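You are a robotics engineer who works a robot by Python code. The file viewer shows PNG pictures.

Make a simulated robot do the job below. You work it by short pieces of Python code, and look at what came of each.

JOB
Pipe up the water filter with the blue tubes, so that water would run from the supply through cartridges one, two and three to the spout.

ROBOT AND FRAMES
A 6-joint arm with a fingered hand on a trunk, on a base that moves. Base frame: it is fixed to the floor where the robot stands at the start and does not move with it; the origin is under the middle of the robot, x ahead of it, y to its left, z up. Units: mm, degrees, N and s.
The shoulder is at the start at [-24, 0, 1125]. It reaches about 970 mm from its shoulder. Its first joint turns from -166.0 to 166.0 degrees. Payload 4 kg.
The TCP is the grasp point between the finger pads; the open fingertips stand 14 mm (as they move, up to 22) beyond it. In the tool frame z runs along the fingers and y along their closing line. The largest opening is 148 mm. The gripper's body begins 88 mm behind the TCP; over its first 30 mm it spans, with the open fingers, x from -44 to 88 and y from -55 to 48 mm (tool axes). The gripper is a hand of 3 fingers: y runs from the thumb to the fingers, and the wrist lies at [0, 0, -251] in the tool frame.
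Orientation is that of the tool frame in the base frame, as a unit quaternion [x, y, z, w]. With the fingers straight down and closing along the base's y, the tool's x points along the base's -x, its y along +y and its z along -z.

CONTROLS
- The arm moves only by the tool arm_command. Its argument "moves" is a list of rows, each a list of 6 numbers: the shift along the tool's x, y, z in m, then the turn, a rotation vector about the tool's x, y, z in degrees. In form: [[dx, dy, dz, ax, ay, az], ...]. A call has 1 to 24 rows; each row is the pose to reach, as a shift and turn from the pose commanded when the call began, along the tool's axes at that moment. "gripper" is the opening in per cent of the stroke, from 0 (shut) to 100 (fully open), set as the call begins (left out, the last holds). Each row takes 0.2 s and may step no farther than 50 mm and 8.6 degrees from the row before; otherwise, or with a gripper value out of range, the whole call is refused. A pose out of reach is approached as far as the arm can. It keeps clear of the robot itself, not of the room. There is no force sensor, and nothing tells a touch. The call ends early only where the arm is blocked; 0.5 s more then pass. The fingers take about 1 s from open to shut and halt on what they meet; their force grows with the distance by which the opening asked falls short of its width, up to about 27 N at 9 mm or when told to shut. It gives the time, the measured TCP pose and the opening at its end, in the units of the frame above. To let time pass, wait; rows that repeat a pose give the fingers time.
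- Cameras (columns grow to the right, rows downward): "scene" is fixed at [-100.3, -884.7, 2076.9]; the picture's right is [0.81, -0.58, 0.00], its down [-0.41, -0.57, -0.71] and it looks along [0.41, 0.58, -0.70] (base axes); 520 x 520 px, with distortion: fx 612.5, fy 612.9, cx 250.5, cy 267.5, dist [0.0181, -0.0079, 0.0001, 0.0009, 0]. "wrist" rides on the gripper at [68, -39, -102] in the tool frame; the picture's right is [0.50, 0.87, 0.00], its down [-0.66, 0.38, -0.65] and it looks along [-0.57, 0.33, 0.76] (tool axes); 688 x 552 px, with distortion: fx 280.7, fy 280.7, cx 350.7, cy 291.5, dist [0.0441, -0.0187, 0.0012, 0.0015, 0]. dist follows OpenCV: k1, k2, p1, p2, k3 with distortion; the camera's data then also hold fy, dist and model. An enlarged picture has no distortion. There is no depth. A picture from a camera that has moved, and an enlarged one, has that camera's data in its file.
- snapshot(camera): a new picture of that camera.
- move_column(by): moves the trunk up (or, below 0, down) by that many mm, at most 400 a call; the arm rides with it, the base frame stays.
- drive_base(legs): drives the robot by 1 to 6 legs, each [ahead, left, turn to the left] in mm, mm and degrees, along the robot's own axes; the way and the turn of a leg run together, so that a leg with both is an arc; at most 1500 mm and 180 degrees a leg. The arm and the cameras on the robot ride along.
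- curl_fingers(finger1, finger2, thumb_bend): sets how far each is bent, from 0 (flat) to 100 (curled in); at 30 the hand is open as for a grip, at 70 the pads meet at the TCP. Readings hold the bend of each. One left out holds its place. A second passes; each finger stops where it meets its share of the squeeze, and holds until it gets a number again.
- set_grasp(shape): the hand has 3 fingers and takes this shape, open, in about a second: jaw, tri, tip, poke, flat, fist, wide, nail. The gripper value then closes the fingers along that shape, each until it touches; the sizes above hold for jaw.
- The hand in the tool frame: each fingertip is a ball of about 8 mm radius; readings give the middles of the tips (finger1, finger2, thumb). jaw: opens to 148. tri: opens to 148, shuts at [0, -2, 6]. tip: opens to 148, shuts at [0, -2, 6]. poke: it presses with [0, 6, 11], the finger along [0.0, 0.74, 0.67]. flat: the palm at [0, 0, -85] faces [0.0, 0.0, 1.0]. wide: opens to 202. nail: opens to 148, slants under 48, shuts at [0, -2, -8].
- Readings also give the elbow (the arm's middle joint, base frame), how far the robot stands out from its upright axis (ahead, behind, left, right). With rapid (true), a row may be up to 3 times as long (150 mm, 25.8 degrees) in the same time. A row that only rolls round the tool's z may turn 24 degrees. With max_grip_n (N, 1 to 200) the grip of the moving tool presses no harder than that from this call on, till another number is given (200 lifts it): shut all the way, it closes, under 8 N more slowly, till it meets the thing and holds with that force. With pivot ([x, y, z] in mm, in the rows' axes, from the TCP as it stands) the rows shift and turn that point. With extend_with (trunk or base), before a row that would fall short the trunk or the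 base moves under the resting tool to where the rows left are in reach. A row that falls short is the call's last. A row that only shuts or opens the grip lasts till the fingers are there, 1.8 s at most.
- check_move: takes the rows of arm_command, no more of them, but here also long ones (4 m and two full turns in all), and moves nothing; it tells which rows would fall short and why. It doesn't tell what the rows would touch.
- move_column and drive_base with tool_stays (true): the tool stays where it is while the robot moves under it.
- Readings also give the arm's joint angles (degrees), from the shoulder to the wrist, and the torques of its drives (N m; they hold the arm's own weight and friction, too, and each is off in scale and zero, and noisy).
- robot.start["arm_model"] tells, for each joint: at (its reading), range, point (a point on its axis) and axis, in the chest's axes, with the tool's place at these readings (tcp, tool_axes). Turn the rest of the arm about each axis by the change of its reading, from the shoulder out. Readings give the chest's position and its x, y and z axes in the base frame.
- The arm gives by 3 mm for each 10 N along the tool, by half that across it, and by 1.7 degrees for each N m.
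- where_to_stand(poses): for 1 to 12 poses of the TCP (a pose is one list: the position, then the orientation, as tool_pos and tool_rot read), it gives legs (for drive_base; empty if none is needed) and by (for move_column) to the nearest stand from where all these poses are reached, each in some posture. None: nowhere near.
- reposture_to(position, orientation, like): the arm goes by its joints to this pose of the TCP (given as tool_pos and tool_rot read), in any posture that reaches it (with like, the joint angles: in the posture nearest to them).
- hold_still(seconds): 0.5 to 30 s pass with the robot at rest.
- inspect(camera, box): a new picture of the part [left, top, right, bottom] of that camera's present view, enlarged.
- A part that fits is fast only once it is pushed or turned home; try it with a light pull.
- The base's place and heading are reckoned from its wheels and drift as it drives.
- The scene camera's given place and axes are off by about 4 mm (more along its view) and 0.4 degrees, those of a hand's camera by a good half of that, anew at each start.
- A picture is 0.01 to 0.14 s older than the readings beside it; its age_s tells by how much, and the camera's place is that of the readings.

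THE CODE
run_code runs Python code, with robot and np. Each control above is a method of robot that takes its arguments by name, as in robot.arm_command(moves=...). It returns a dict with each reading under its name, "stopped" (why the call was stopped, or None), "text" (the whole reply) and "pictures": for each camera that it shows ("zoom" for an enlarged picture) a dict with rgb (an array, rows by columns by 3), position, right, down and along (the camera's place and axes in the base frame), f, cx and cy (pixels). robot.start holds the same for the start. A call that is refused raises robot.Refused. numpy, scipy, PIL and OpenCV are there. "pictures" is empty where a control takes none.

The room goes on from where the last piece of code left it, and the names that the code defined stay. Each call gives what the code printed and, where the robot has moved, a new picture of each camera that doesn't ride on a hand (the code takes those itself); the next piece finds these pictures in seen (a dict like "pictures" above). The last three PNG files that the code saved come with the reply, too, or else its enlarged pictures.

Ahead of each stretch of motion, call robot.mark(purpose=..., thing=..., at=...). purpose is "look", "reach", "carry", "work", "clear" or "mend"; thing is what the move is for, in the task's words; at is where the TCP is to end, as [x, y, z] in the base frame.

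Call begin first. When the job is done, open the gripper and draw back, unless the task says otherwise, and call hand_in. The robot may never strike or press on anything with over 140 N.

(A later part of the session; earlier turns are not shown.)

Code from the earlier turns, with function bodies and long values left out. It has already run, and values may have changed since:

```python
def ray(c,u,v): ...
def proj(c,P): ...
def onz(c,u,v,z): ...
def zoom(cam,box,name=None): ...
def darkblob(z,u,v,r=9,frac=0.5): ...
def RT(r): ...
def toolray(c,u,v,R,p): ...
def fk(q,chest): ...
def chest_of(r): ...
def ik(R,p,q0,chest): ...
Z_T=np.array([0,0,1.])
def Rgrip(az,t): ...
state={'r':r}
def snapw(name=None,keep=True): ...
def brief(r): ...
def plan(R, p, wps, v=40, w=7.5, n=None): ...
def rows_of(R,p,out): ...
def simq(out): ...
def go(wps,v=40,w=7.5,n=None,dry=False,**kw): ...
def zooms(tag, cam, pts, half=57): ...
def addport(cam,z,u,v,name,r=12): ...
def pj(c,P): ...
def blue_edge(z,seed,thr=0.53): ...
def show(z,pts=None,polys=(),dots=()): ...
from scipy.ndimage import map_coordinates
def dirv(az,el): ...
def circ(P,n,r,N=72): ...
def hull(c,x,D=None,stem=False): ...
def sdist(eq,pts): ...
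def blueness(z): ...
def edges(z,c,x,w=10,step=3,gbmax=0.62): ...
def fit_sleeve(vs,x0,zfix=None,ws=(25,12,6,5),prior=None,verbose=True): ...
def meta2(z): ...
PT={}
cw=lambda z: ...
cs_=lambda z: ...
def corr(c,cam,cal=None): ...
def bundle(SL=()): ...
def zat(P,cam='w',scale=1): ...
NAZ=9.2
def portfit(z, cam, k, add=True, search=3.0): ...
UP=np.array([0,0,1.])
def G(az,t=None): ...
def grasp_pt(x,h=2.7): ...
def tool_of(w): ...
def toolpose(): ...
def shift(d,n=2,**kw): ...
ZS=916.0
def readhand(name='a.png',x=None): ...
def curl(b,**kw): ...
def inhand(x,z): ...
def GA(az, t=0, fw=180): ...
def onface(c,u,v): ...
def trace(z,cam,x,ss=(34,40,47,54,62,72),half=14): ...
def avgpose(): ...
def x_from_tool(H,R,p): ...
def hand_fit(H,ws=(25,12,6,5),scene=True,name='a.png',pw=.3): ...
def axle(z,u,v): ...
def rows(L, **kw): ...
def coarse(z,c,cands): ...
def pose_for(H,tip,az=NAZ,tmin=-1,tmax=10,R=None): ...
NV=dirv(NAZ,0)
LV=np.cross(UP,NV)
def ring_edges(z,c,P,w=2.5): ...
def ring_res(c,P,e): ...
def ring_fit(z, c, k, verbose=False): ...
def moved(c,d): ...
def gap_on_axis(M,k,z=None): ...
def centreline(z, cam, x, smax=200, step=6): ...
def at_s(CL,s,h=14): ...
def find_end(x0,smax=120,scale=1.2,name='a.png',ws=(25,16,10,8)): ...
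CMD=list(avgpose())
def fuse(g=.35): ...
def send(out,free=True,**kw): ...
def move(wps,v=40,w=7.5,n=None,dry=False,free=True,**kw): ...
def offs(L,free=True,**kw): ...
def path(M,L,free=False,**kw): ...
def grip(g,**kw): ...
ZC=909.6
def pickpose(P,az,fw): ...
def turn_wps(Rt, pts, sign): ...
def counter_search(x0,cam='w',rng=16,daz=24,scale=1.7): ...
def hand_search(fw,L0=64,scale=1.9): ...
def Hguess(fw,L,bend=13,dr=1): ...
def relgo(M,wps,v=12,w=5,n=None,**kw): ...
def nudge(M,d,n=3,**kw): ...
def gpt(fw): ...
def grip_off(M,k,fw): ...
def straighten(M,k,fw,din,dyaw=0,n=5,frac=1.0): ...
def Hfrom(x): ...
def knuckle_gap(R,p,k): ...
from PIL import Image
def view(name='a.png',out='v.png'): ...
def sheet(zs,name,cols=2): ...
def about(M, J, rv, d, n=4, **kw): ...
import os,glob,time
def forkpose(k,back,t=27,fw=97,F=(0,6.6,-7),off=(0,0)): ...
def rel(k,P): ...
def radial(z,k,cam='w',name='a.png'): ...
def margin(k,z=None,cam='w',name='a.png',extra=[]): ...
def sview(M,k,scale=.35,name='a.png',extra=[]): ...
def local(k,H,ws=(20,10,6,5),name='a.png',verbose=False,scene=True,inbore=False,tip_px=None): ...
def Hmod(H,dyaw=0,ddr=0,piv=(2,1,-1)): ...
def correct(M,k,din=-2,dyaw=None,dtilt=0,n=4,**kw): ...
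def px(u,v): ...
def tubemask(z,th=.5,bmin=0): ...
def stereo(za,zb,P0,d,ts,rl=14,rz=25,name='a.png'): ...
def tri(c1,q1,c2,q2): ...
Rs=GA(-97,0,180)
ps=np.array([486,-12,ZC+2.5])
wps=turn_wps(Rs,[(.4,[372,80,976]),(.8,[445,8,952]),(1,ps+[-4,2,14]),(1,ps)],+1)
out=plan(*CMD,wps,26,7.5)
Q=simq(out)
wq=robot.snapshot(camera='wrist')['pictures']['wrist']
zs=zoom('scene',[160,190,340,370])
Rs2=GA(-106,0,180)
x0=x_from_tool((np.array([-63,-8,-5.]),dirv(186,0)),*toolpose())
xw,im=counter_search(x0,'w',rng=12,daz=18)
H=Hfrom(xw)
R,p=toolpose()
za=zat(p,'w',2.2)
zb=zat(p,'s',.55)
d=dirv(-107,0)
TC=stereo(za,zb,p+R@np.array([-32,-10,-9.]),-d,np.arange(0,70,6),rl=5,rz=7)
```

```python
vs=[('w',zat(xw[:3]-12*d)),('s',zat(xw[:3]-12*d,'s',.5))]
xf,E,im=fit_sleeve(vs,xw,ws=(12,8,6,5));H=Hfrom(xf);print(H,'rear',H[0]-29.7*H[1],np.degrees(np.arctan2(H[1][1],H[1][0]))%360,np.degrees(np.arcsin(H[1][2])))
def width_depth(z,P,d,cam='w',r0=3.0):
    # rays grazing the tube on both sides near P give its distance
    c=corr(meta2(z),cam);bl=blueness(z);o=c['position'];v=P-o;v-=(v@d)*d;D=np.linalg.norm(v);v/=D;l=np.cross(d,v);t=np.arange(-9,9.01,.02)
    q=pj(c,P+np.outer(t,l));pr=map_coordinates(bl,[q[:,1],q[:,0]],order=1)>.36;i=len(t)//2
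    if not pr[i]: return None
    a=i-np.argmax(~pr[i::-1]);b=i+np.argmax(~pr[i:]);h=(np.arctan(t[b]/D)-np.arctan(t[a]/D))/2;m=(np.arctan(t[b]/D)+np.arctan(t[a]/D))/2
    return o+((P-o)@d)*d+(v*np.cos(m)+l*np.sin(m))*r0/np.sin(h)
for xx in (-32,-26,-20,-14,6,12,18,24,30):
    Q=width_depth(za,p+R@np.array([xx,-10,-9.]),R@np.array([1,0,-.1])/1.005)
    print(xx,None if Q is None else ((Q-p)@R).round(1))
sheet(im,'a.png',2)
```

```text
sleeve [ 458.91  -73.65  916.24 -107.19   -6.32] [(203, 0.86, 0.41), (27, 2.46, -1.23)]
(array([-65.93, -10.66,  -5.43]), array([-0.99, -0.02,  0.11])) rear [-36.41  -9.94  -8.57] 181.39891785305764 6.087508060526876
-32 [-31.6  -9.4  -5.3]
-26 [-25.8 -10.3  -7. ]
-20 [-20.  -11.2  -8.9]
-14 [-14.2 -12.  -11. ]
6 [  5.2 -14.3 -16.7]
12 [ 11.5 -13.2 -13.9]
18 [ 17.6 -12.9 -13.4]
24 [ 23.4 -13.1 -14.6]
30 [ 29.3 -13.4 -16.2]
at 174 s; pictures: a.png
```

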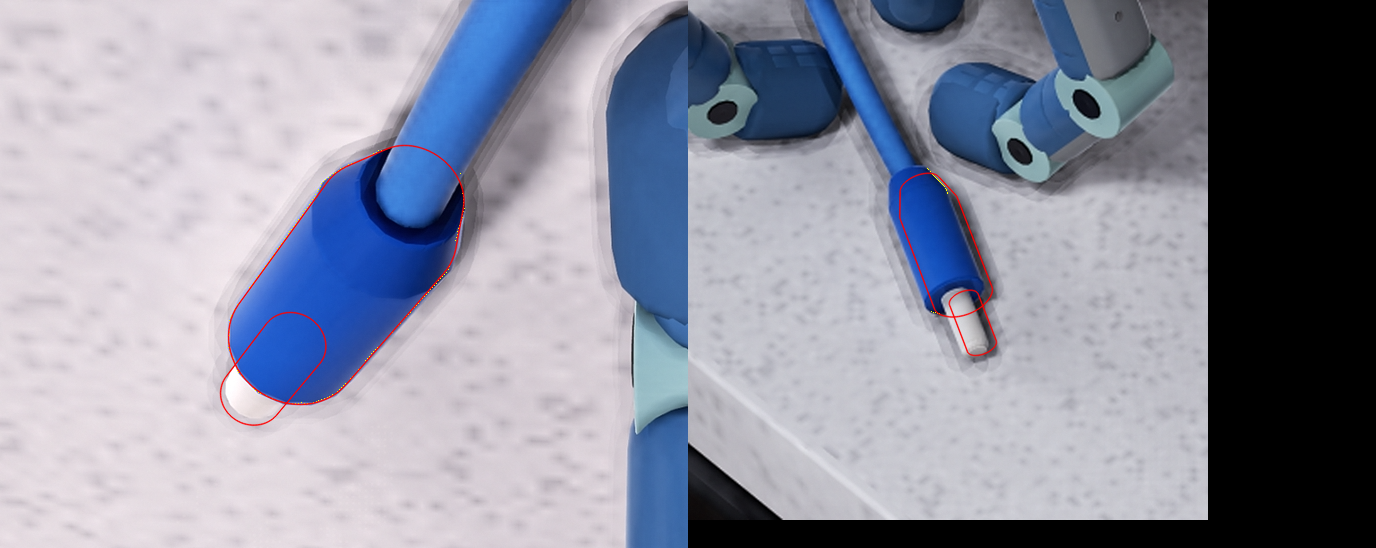

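```python
fwd=dirv(-107,0)
robot.mark(purpose='reach',thing='blue tube',at=[float(v) for v in CMD[1]+5*fwd+3*UP])
r=offs([2*fwd+1.2*UP,5*fwd+3*UP],True)
R,p=toolpose();za=zat(p,'w',2.2)
for xx in (-26,-20,-14,12,18,24):
    Q=width_depth(za,p+R@np.array([xx,-10,-7.]),R@np.array([1,0,-.1])/1.005)
    print(xx,None if Q is None else ((Q-p)@R).round(1))
Image.fromarray(za['rgb']).save('a.png')
```

```text
{'stopped': None, 'clock': 174.5, 'tool_pos': [485.2, -15.2, 913.5], 'bend': [69.0, 69.0, 56.0], 'fingertips': [[17.1, 10.3, -7.7], [-17.0, 10.1, -8.4], [-0.2, -20.5, -8.0]], 'joint angles': [2.5, 4.2, 0.0, 114.5, 0.9, 50.2, 12.7], 'joint torques': [0.31, -11.25, -0.02, -7.73, -0.23, -0.05, -0.03]}
cmd [484.98 -16.53 913.97] reading-cmd [0.01 1.25 0.08] opening 22.9
-26 [-25.9 -11.1  -6. ]
-20 [-20.2 -11.7  -8.5]
-14 [-14.3 -12.2 -10.4]
12 [ 11.3 -12.6 -14.4]
18 [ 17.3 -12.2 -14.3]
24 [ 23.2 -12.  -15.3]
at 175 s; pictures: scene, a.png
```

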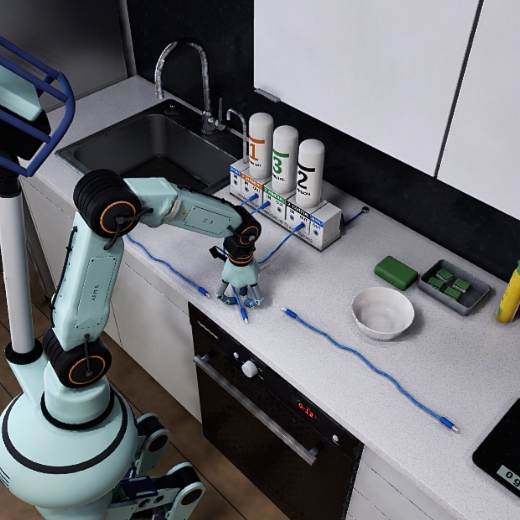

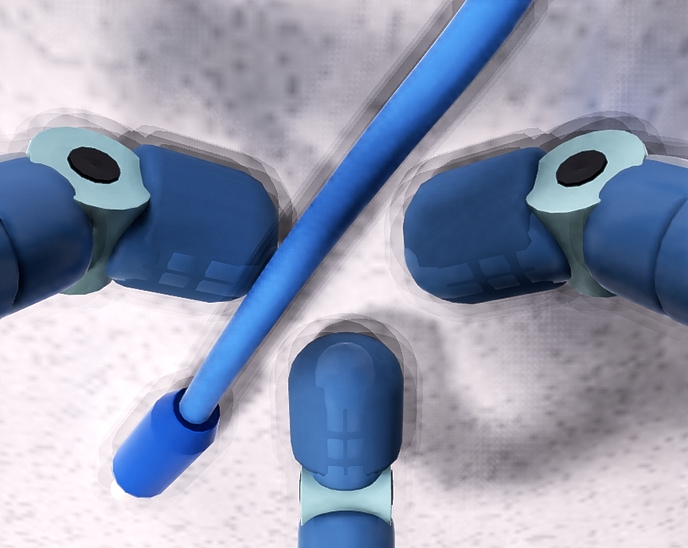

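```python
r=offs([[0,0,0]]*4,False,gripper=0,max_grip_n=5)
R,p=toolpose();za=zat(p,'w',2.2)
for xx in (-26,-20,18,24,30):
    Q=width_depth(za,p+R@np.array([xx,-3,-10.]),R@np.array([1,0,-.1])/1.005)
    print(xx,None if Q is None else ((Q-p)@R).round(1))
sheet([za,zat(p,'s',.5)],'a.png',2)
```

```text
{'stopped': None, 'clock': 176.5, 'tool_pos': [485.2, -15.3, 913.5], 'bend': [75.0, 75.0, 65.0], 'fingertips': [[5.5, 2.2, -7.3], [-6.6, 3.4, -7.4], [0.5, -5.1, -7.0]], 'joint angles': [2.5, 4.2, 0.0, 114.5, 0.9, 50.2, 12.8], 'joint torques': [0.43, -11.25, -0.19, -8.1, -0.16, 0.02, -0.01]}
cmd [484.98 -16.53 913.97] reading-cmd [0.05 0.75 0.01] opening 0.1
-26 [-25.8  -0.8  -8.2]
-20 [ 13.7 138.5 327.4]
18 [20.9  5.6 18.9]
24 [ 21.3 -11.1 -36.9]
30 None
at 177 s; pictures: scene, a.png
```

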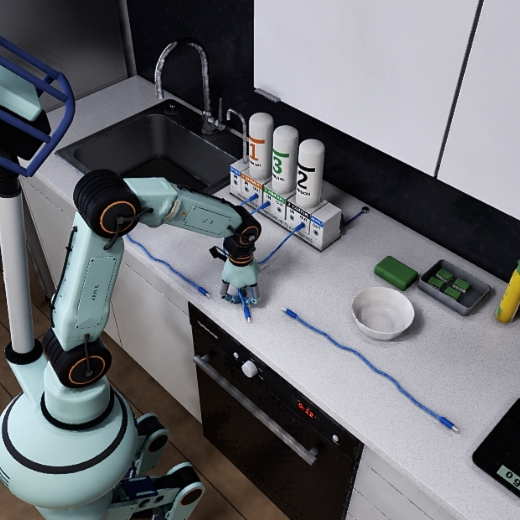

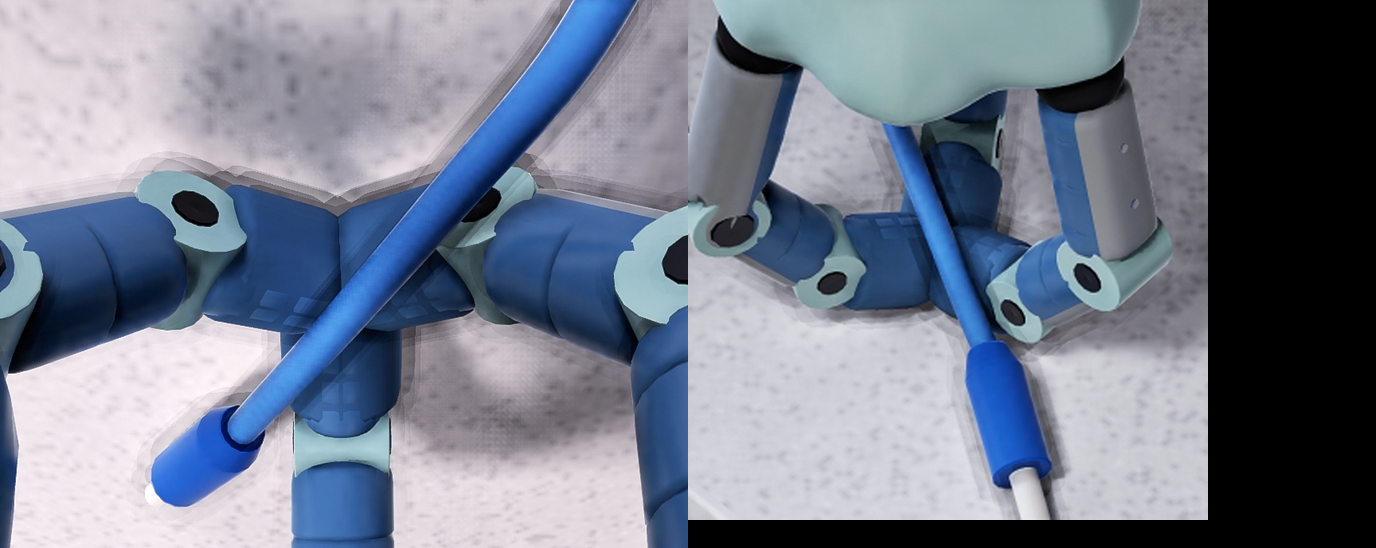

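```python
robot.mark(purpose='mend',thing='blue tube',at=[float(CMD[1][0]-3),float(CMD[1][1]),ZC+1.5])
side=CMD[0]@np.array([0,-1,0.]);dz=ZC+1.8-CMD[1][2]
r=offs([dz*UP+2*side,dz*UP+4*side],True,gripper=28)
R,p=toolpose();za=zat(p,'w',2.4)
x0=x_from_tool((np.array([-62,-12,-5.]),dirv(182,0)),R,p);x0[2]=ZS;x0[4]=0
xw,im=counter_search(x0,'w',rng=14,daz=18);H=Hfrom(xw);print(H,np.degrees(np.arctan2(H[1][1],H[1][0]))%360)
for xx in (-26,-20,-14,-7,0,6,12,18,24):
    Q=width_depth(za,p+R@np.array([xx,H[0][1],-6.]),R@np.array([1,0,-.1])/1.005)
    print(xx,None if Q is None else ((Q-p)@R).round(1))
sheet([za,zat(p,'s',.6)],'a.png',2)
```

```text
{'stopped': None, 'clock': 177.4, 'tool_pos': [481.3, -14.5, 910.0], 'bend': [64.0, 63.0, 51.0], 'fingertips': [[23.9, 14.5, -7.8], [-23.9, 14.3, -7.8], [-0.2, -27.7, -8.3]], 'joint angles': [2.4, 4.1, 0.0, 115.2, 0.9, 49.6, 12.9], 'joint torques': [0.23, -10.87, 0.32, -7.5, -0.16, -0.01, -0.01]}
cmd [481.13 -15.63 910.86] reading-cmd [ 0.   -0.55 -1.55] opening 45.1
sleeve [ 431.37  -69.45  915.99 -115.26   -8.69] [(190, 0.8, -0.11)]
(array([-63.42, -33.73,  -6.48]), array([-0.98, -0.16,  0.15])) 189.5235283065155
-26 None
-20 None
-14 None
code145:9: RuntimeWarning: divide by zero encountered in divide
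  return o+((P-o)@d)*d+(v*np.cos(m)+l*np.sin(m))*r0/np.sin(h)
code148:9: RuntimeWarning: invalid value encountered in matmul
  print(xx,None if Q is None else ((Q-p)@R).round(1))
-7 [nan nan nan]
0 [nan nan nan]
6 [nan nan nan]
12 [  9.9 -35.1 -26.7]
18 None
24 None
at 178 s; pictures: scene, a.png
```

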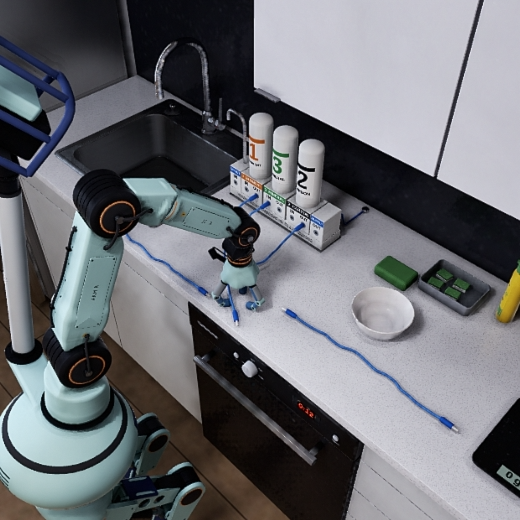

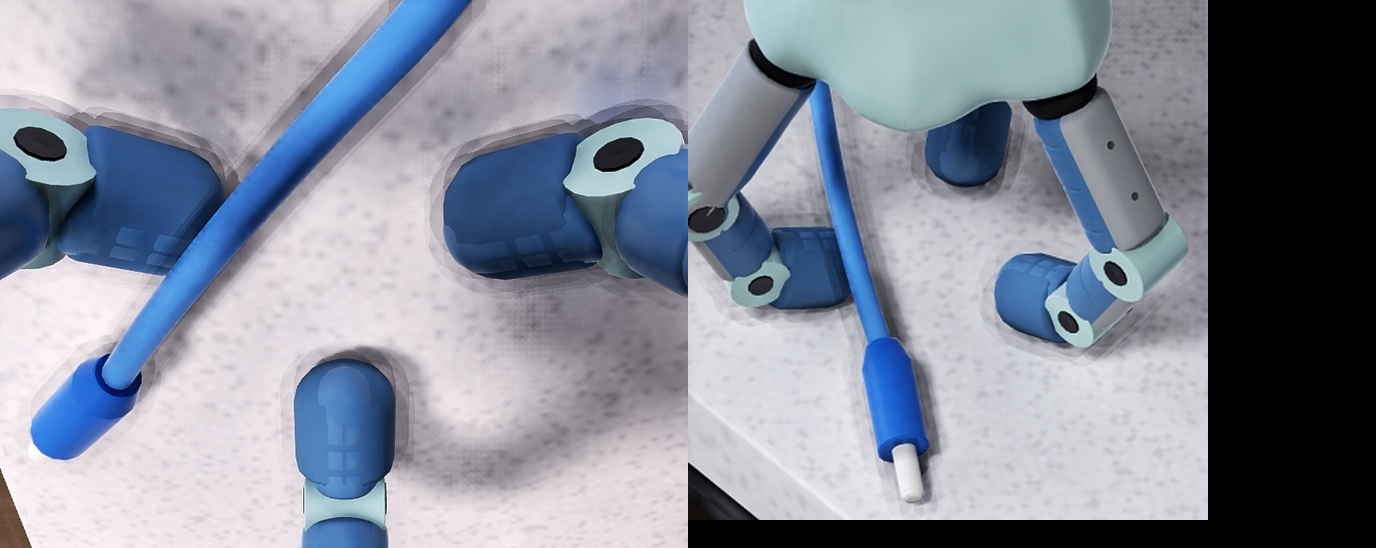

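```python
robot.mark(purpose='mend',thing='blue tube',at=[492.,-14.,945.])
r=move([(GA(-108,0,180),[486,-15,922]),(GA(-108,0,180),[492,-14,945])],v=14,gripper=3,max_grip_n=15)
r=robot.curl_fingers(finger1=69,finger2=69,thumb_bend=69);state['r']=r;brief(r);print(r['opening'])
R,p=toolpose();sheet([zat(p,'w',2.4),zat(p,'s',.6)],'a.png',2)
```

```text
{'stopped': None, 'clock': 179.1, 'tool_pos': [492.8, -13.3, 945.8], 'bend': [75.0, 74.0, 62.0], 'fingertips': [[7.1, 3.8, -8.4], [-8.0, 4.4, -8.7], [0.0, -11.0, -9.3]], 'joint angles': [1.8, 2.5, 0.0, 110.8, 0.0, 55.3, 16.3], 'joint torques': [0.66, -11.26, 0.3, -7.8, -0.08, -0.1, -0.11]}
cmd [492.01 -13.94 945.19] reading-cmd [0.02 0.17 0.54] opening 5.3
{'stopped': None, 'clock': 180.7, 'tool_pos': [492.8, -13.4, 945.7], 'bend': [72.0, 72.0, 68.0], 'fingertips': [[5.8, 3.3, 0.6], [-6.0, 2.5, -0.2], [0.2, -6.1, 1.4]], 'joint angles': [1.9, 2.5, 0.0, 110.8, 0.0, 55.3, 16.3], 'joint torques': [0.48, -11.41, 0.47, -8.31, -0.14, 0.02, 0.0]}
0.0
at 182 s; pictures: scene, a.png
```

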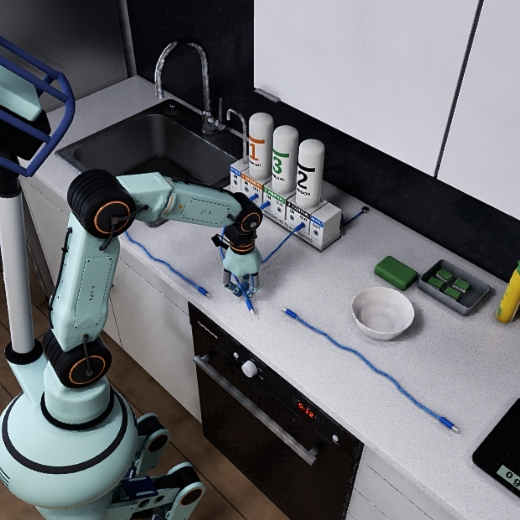

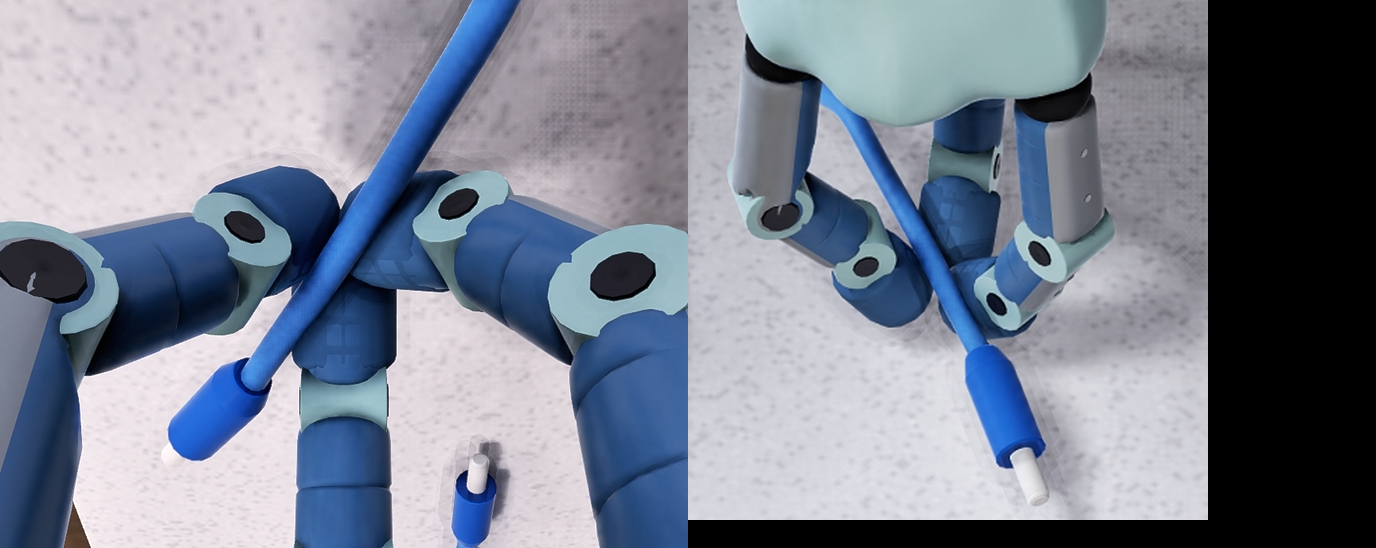

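```python
q=robot.snapshot(camera='wrist');print(q['text'][:600])
za=zat(p,'w',2.4)
for xx in (-30,-26,24,30,36):
    Q=width_depth(za,p+R@np.array([xx,-5,-10.]),R@np.array([1,0,-.1])/1.005)
    print(xx,None if Q is None else ((Q-p)@R).round(1))
H=hand_search(180,60);x0=x_from_tool(H,R,p);d=dirv(x0[3],x0[4])
vs=[('w',zat(x0[:3]-12*d)),('s',zat(x0[:3]-12*d,'s',.5))]
xf,E,im=fit_sleeve(vs,x0,ws=(25,16,10,6,5));H=Hfrom(xf);print(H,'rear',H[0]-29.7*H[1],np.degrees(np.arctan2(H[1][1],H[1][0]))%360,np.degrees(np.arcsin(H[1][2])))
sheet(im,'a.png',2)
print(robot.start['text'])
```

```text
taken
-30 [-33.6 -19.9 -46. ]
-26 [-29.7 -20.3 -47.4]
24 [ 20.  -20.7 -50. ]
30 [30.8  1.1 -2.3]
36 None
coarse 0.18
sleeve [ 472.8   -73.02  938.07 -106.1   -10.32] [(199, 0.81, -0.19), (206, 0.71, 0.24)]
(array([-61.45,   0.54,   7.4 ]), array([-0.98,  0.03,  0.18])) rear [-32.27  -0.39   1.93] 178.17587864151488 10.601065116694313
clock: 0.0
tool_pos: [305.8, 247.9, 1293.7]
tool_rot: [0.0, 1.0, 0.001, 0.0]
opening: 147.8
shape: jaw
bend: [30.0, 30.0, 30.0]
fingertips: [[70.9, 40.9, 5.7], [-71.1, 40.0, 5.5], [0.4, -81.7, 5.8]]
joint angles: [-42.3, -1.2, 0.0, 83.4, -5.1, 92.1, -48.1]
joint torques: [-1.4, -8.89, 0.23, -9.13, -0.22, 0.03, -0.03]
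elbow: [48.1, 17.0, 1494.0]
trunk travel left (down, up): [-275.0, 42.0]
robot x, y, heading: [-1.0, -0.8, 0.2]
stands out: [389.0, 278.0, 350.0, 260.0]
chest position: [-53.7, 1.0, 1128.8]
chest axes: [[0.9912, 0.0, -0.1322], [0.0, 1.0, 0.0], [0.1322, 0.0, 0.9912]]
at 182 s; pictures: a.png
```

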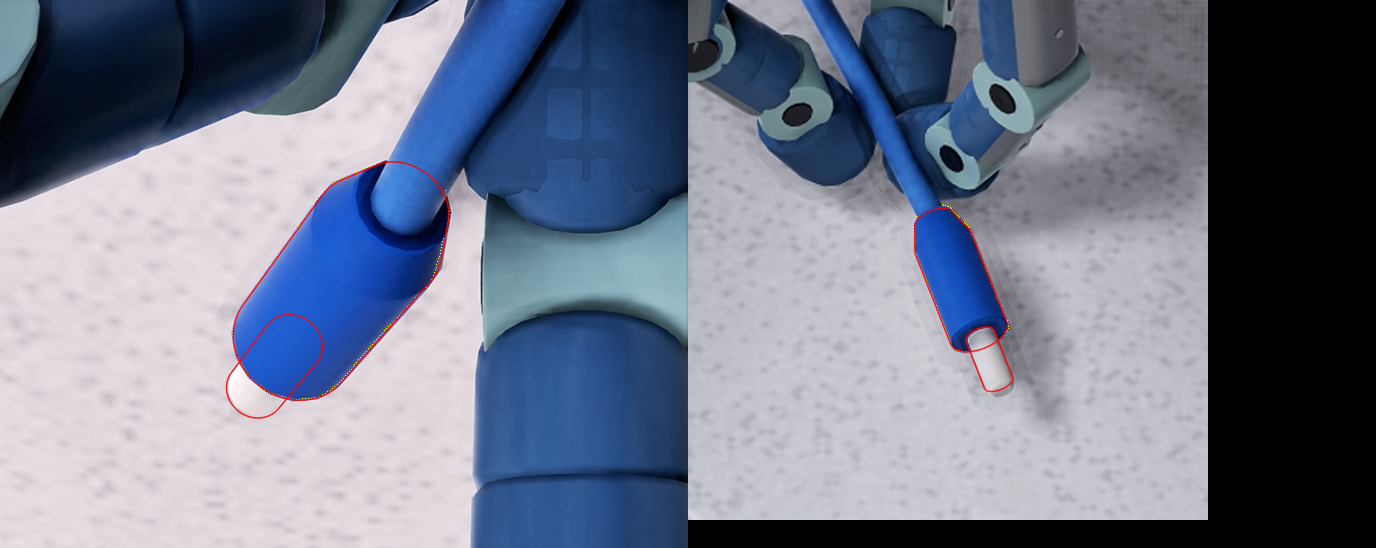

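```python
import re,ast
def tips():
    t=robot.check_move(moves=[[0,0,0,0,0,0]])['text'];T=np.array(ast.literal_eval(re.search(r'\(base frame\): (\[\[.*\]\])',t).group(1)));return (T-CMD[1])@CMD[0]
print(tips().round(1))
sheet([zat(p,'w',1.4),zat(p,'s',.35)],'a.png',2)
```

```text
[[ 8.1  5.8  5.2]
 [-7.7  5.6  6.2]
 [ 1.  -9.8  6.2]]
at 182 s; pictures: scene, a.png
```

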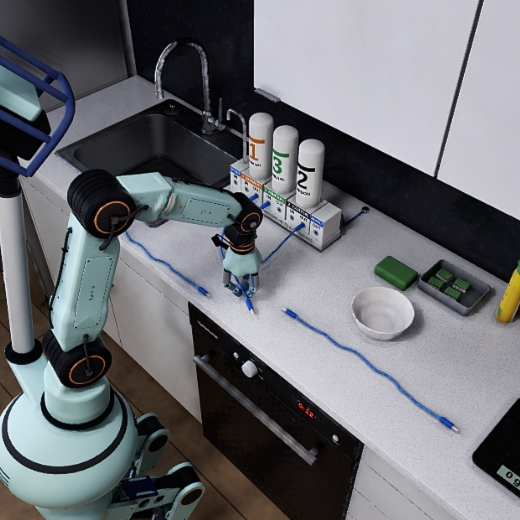

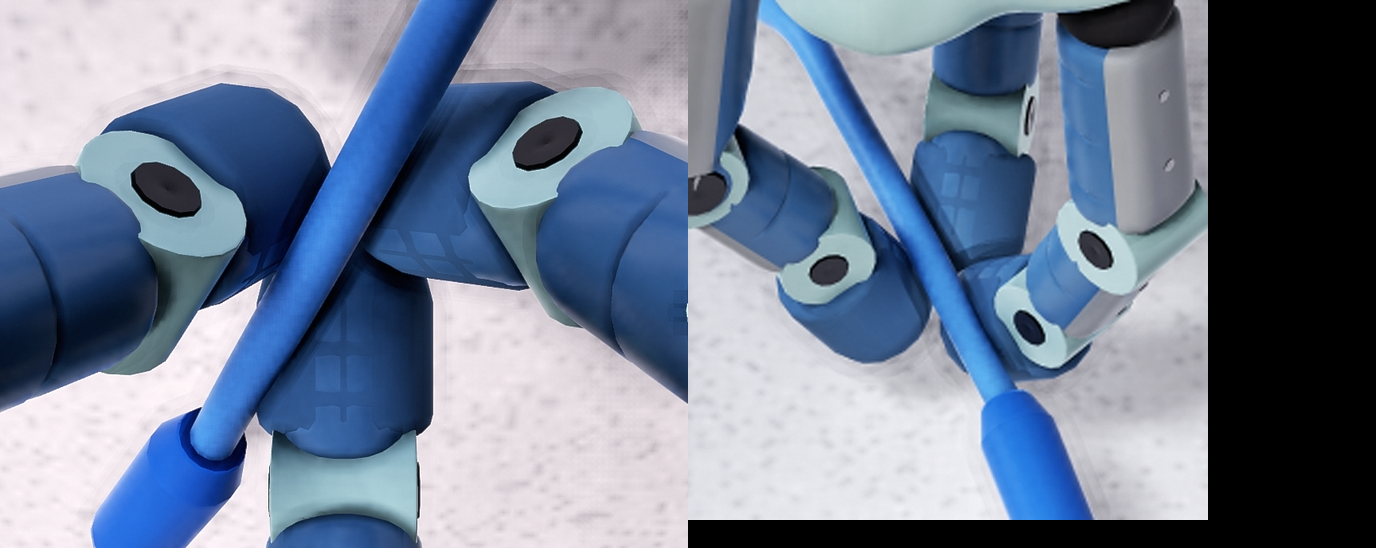

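```python
r=robot.curl_fingers(finger1=73,finger2=73,thumb_bend=73);state['r']=r;brief(r);print(r['opening'])
time.sleep(.5);print(tips().round(1))
x0=xf;vs=[('w',zat(x0[:3]-12*d)),('s',zat(x0[:3]-12*d,'s',.5))]
H=hand_search(180,60);x0=x_from_tool(H,R,p)
xf,E,im=fit_sleeve(vs,x0,ws=(25,16,10,6,5));H=Hfrom(xf);print(H,'rear',H[0]-29.7*H[1],np.degrees(np.arctan2(H[1][1],H[1][0]))%360,np.degrees(np.arcsin(H[1][2])))
sheet([zat(p,'w',1.4),zat(p,'s',.35)]+im,'a.png',2)
```

```text
{'stopped': None, 'clock': 182.4, 'tool_pos': [492.7, -13.4, 945.7], 'bend': [71.0, 71.0, 71.0], 'fingertips': [[6.1, 3.6, 4.0], [-5.5, 3.9, 3.7], [-0.3, -7.0, 4.6]], 'joint angles': [1.9, 2.5, 0.0, 110.8, 0.0, 55.3, 16.3], 'joint torques': [0.26, -11.13, 0.33, -8.21, -0.15, -0.04, -0.08]}
0.0
[[ 6.6  4.2  4.2]
 [-5.8  5.   4.2]
 [ 0.3 -5.4  5.2]]
coarse 0.18
sleeve [ 461.64  -68.84  938.71 -120.14  -10.35] [(216, 0.69, 0.12), (204, 0.98, 0.26)]
(array([-60.93, -11.36,   6.68]), array([-0.96, -0.21,  0.18])) rear [-32.39  -5.18   1.25] 192.2252497899006 10.54064660446766
at 182 s; pictures: scene, a.png
```

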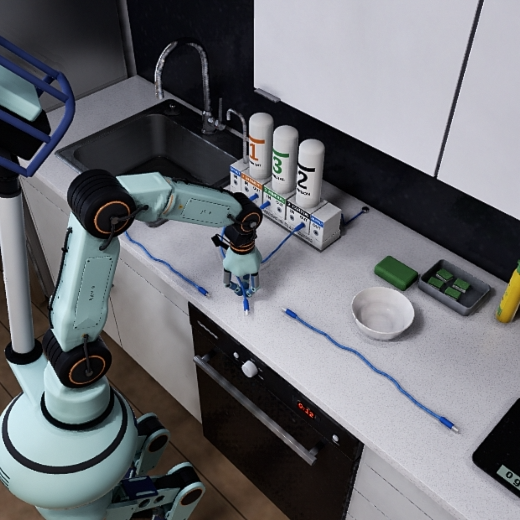

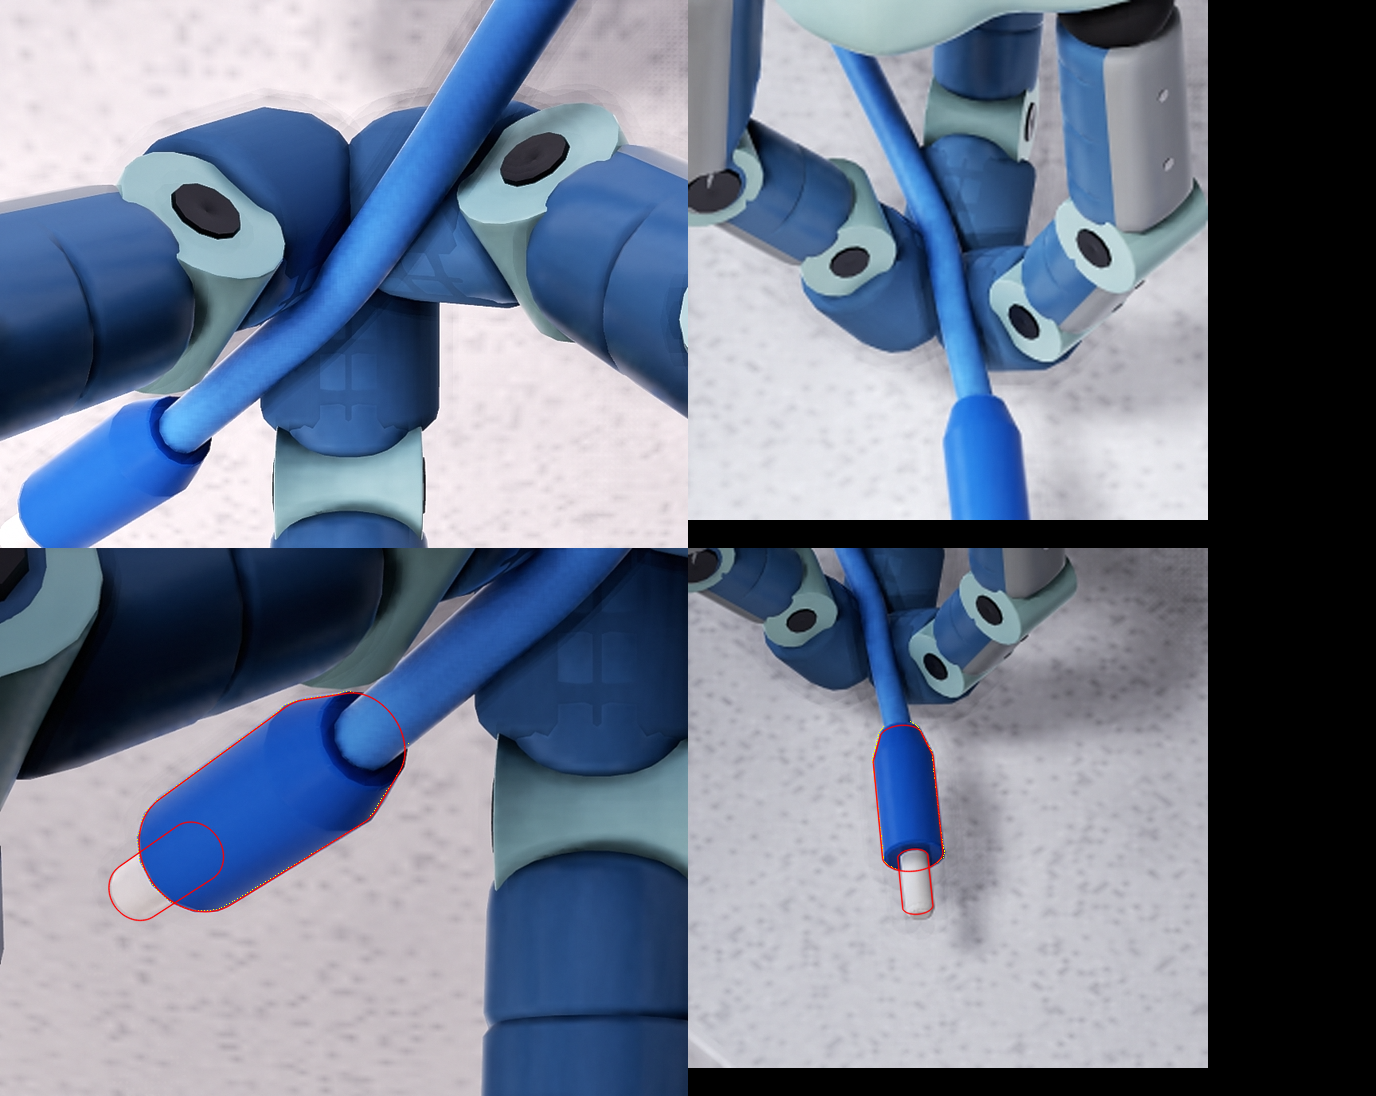

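```python
KN={'nail':((52.5,-41,9),(31,-13,9),(43,-90,13)),'pad':((42,-41,9),(19,-14,9),(43,-90,13))};state['post']='pad'
def knuckle_gap(R,p,k):
    g=[]
    for a in (30,150,270):
        rd=dirv(a,0);tg=np.cross(Z_T,rd);nt=R.T@NV
        for r_,z_,rad in KN[state['post']]:
            g.append((PT[k]-p)@NV-((rd*r_+Z_T*z_)@nt+10*abs(tg@nt)+rad*np.sqrt(1-(tg@nt)**2)))
    return min(g)
Hc=Hmod(H,4,0,piv=(0,0,-5))
Rt,pt=pose_for(Hc,PT['2in']-22*NV,tmin=4,tmax=12);print(pt)
robot.mark(purpose='carry',thing='blue tube',at=[float(v) for v in pt])
wps=turn_wps(Rt,[(.25,[506,12,975]),(.7,[560,68,992]),(.96,[622,98,980]),(1,pt)],+1)
out=move(wps,v=30,dry=True)
r=send(out,True)
H=hand_search(180,61);M=local('2in',H)
```

```text
[654.61 102.63 960.44]
21 rows; q min [ -12.    2.    0.   83.   -8.   56. -104.    0.] max [  2.  20.   0. 111.  -0.  61.  14.   0.] end [ -11.   20.    0.   83.   -3.   56. -104.    0.]
every row is in reach
fingertips at the last pose, as now bent (base frame): [[649.0, 104.0, 955.0], [660.0, 109.0, 957.0], [659.0, 97.0, 955.0]]
{'stopped': None, 'clock': 187.2, 'tool_pos': [655.0, 103.4, 958.4], 'bend': [71.0, 71.0, 71.0], 'fingertips': [[5.0, 5.3, 4.3], [-5.5, 3.9, 3.7], [-0.4, -6.1, 3.3]], 'joint angles': [-10.7, 20.2, 0.0, 82.0, -2.8, 56.7, -103.5], 'joint torques': [-1.01, -16.69, 0.07, -9.31, -0.3, -0.33, -0.03]}
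cmd [654.66 103.15 959.67] reading-cmd [ 0.15  1.5  -2.19] opening 0.0
coarse 0.32
2in tip (in,left,up) [-23.01   6.56  -1.32] front gap 35.0 yaw 3.9 el 1.3 | cam [-0.25  0.57 -0.8 ] bias -1.1 rings ['1out', '3out', '2in', '2out', 'supply'] edges 125 17
  in hand [-60.21 -12.53   4.36] yaw 192.2 droop 8.6  TCP to face 96.1  knuckle to face 61.1
at 187 s; pictures: scene, a.png
```

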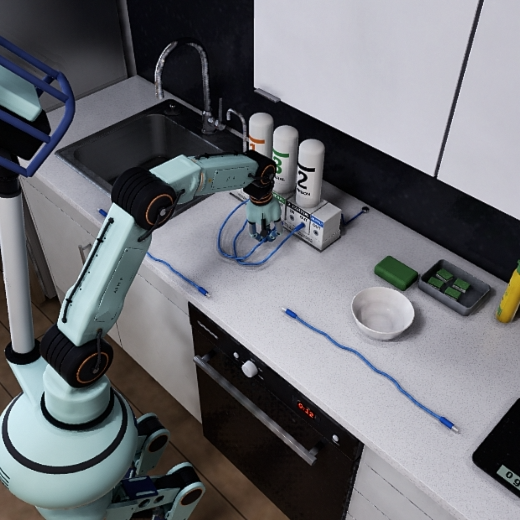

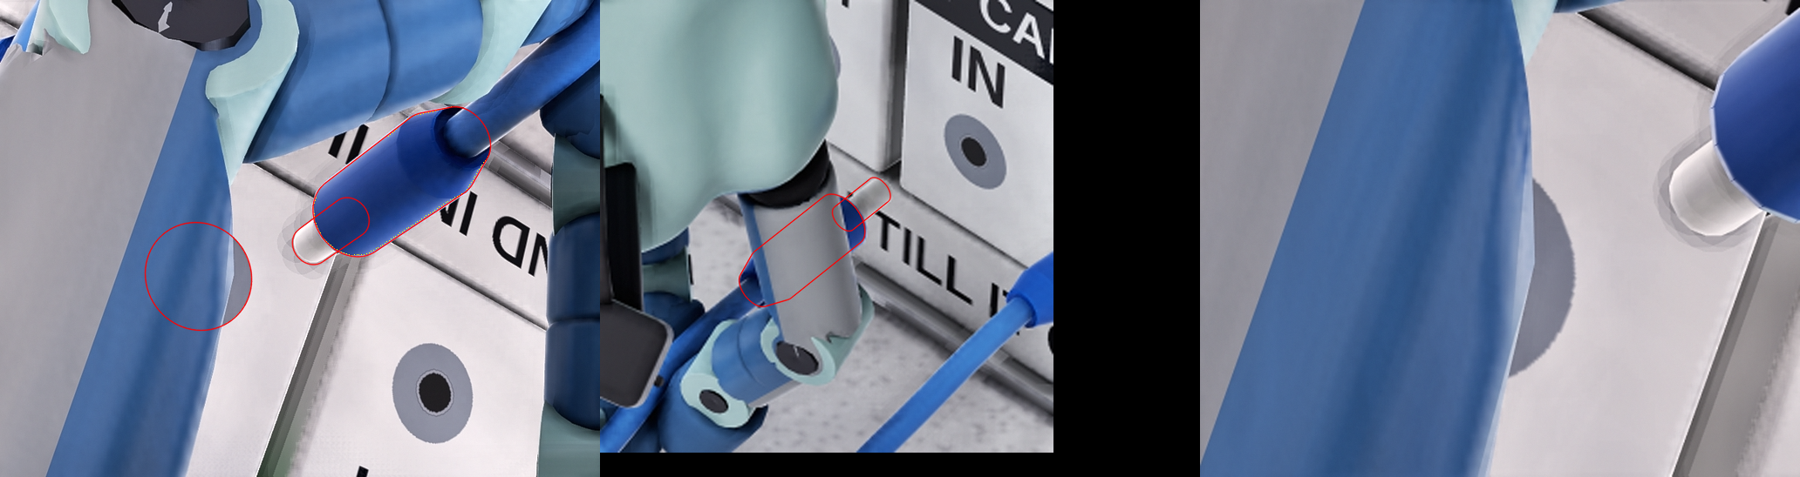

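```python
robot.mark(purpose='carry',thing='blue tube',at=[float(v) for v in CMD[1]+20*NV-2*LV])
r=correct(M,'2in',-3.2,dtilt=-1.3,n=4)
M=local('2in',M['H'])
```

```text
{'stopped': None, 'clock': 188.4, 'tool_pos': [675.2, 104.4, 962.0], 'bend': [71.0, 71.0, 71.0], 'fingertips': [[5.0, 5.3, 4.3], [-5.5, 3.9, 3.7], [-0.4, -6.1, 3.3]], 'joint angles': [-10.8, 23.9, 0.0, 74.8, -3.8, 61.3, -99.6], 'joint torques': [-1.29, -17.7, 0.6, -9.31, -0.32, -0.3, 0.02]}
cmd [674.15 104.66 962.65] reading-cmd [ 0.4  -0.07 -0.77] opening 0.0
2in tip (in,left,up) [-2.82 -1.48  1.2 ] front gap 14.8 yaw 0.0 el 0.0 | cam [ 0.5   0.55 -0.53] bias -1.0 rings ['1out', '3out', '2in', 'supply'] edges 123 29
  in hand [-60.14 -12.67   4.43] yaw 192.4 droop 8.9  TCP to face 76.2  knuckle to face 38.6
at 188 s; pictures: scene, a.png
```

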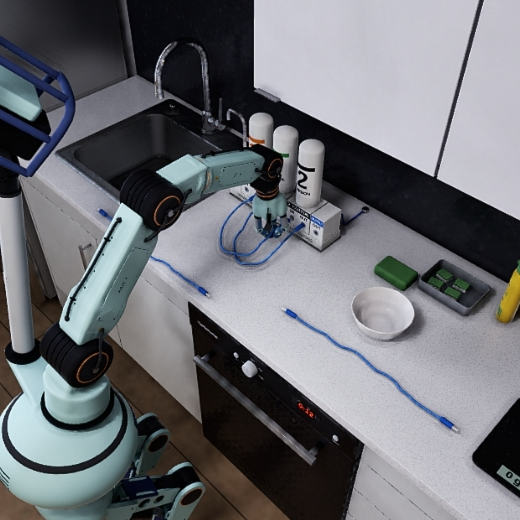

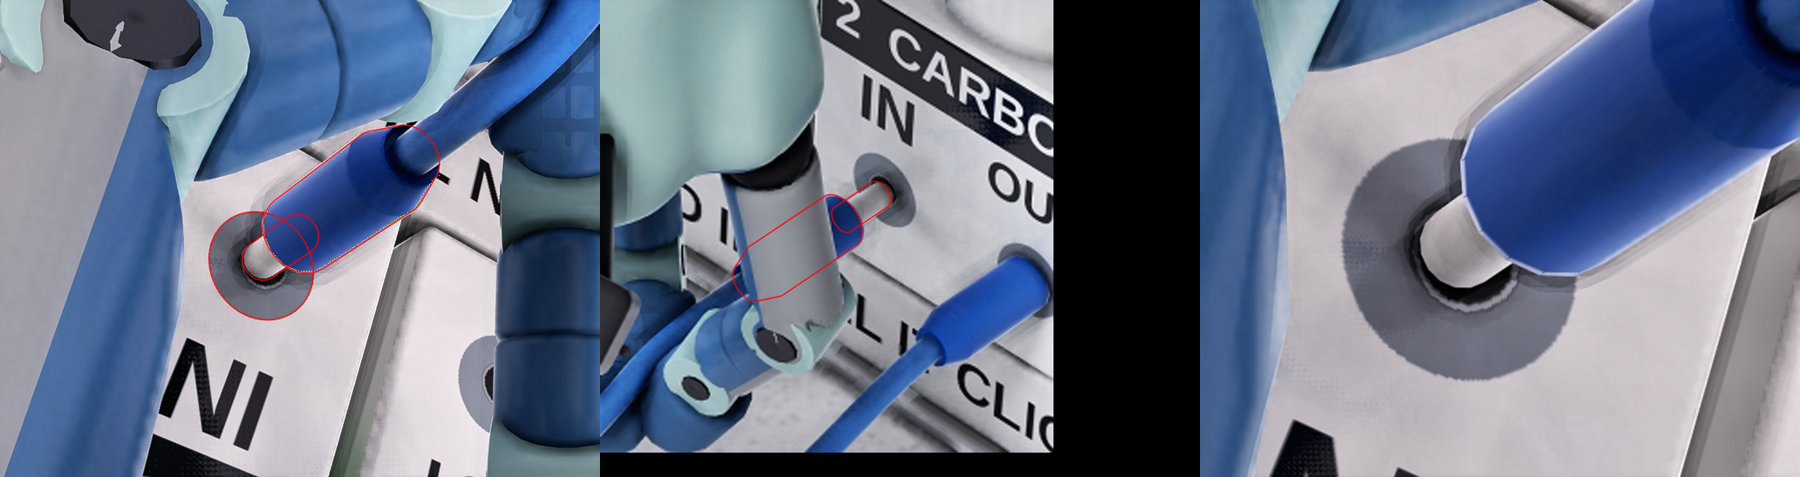

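```python
robot.mark(purpose='work',thing='blue tube',at=[float(v) for v in CMD[1]+22*NV+1.4*LV-1.1*UP])
r=path(M,[(.8,1.3,-1),(3,1.4,-1.1),(6,1.4,-1.1),(9,1.4,-1.1),(12,1.4,-1.1)])
M=local('2in',M['H'],inbore=True)
```

```text
{'stopped': None, 'clock': 189.8, 'tool_pos': [686.0, 106.3, 960.7], 'bend': [71.0, 71.0, 71.0], 'fingertips': [[5.4, 3.8, 3.7], [-4.0, 4.7, 4.1], [0.0, -4.8, 3.9]], 'joint angles': [-11.0, 25.9, 0.0, 71.6, -3.9, 62.4, -99.5], 'joint torques': [-0.76, -17.96, 0.29, -11.23, -0.34, -1.75, -0.04]}
cmd [685.77 107.97 961.55] reading-cmd [-0.2  -1.12 -0.42] opening 0.0
2in tip (in,left,up) [-3.86 -0.23  0.57] front gap 15.7 yaw 4.5 el -8.7 | cam [-0.49  1.13 -3.16] bias -5.7 rings ['1out', '3in', '3out', '2in', 'supply'] edges 142 9
  in hand [-48.65 -11.83  -0.16] yaw 187.8 droop 18.2  TCP to face 65.0  knuckle to face 28.0
2in view angle 36.2 tan 0.73
at 190 s; pictures: scene, a.png
```

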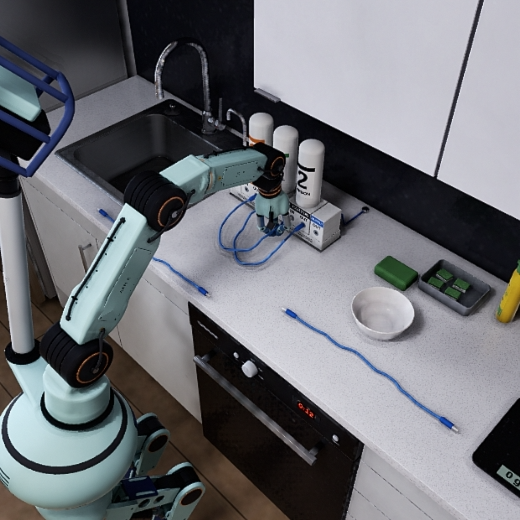

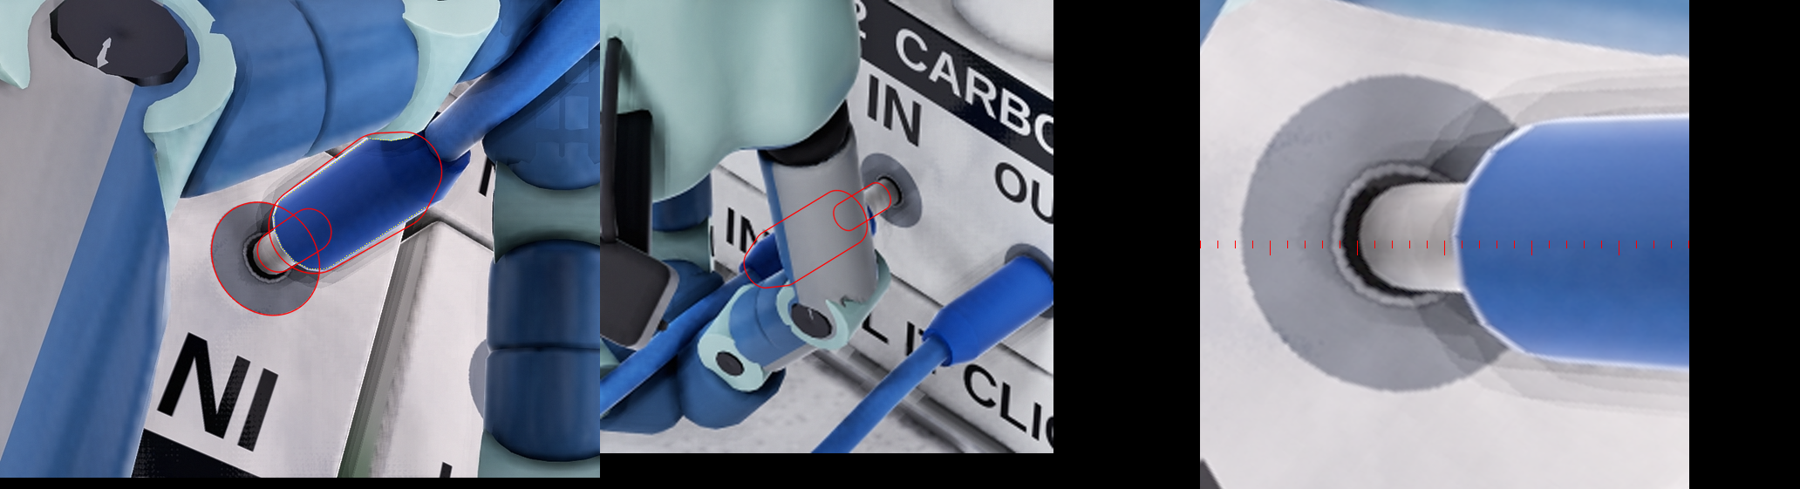

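```python
M=local('2in',Hfrom(np.r_[PT['2in']-12.5*NV+.5*LV-.5*UP,NAZ,0]))
za=zat(PT['2in'],'s',.3)
sheet([radial(za,'2in','s'),zat(M['p']+10*NV,'w',1.5),zat(M['p']+10*NV,'s',.4)],'b.png',3)
```

```text
2in tip (in,left,up) [ 2.48 -0.35  0.91] front gap 9.3 yaw -6.7 el 8.7 | cam [-0.18  1.63 -1.92] bias -1.1 rings ['1out', '3in', '3out', '2in', 'supply'] edges 154 16
  in hand [-54.9  -10.99   4.28] yaw 199.3 droop 0.5  TCP to face 65.2  knuckle to face 27.8
2in view angle 54.6 tan 1.41
at 190 s; pictures: a.png, b.png
```

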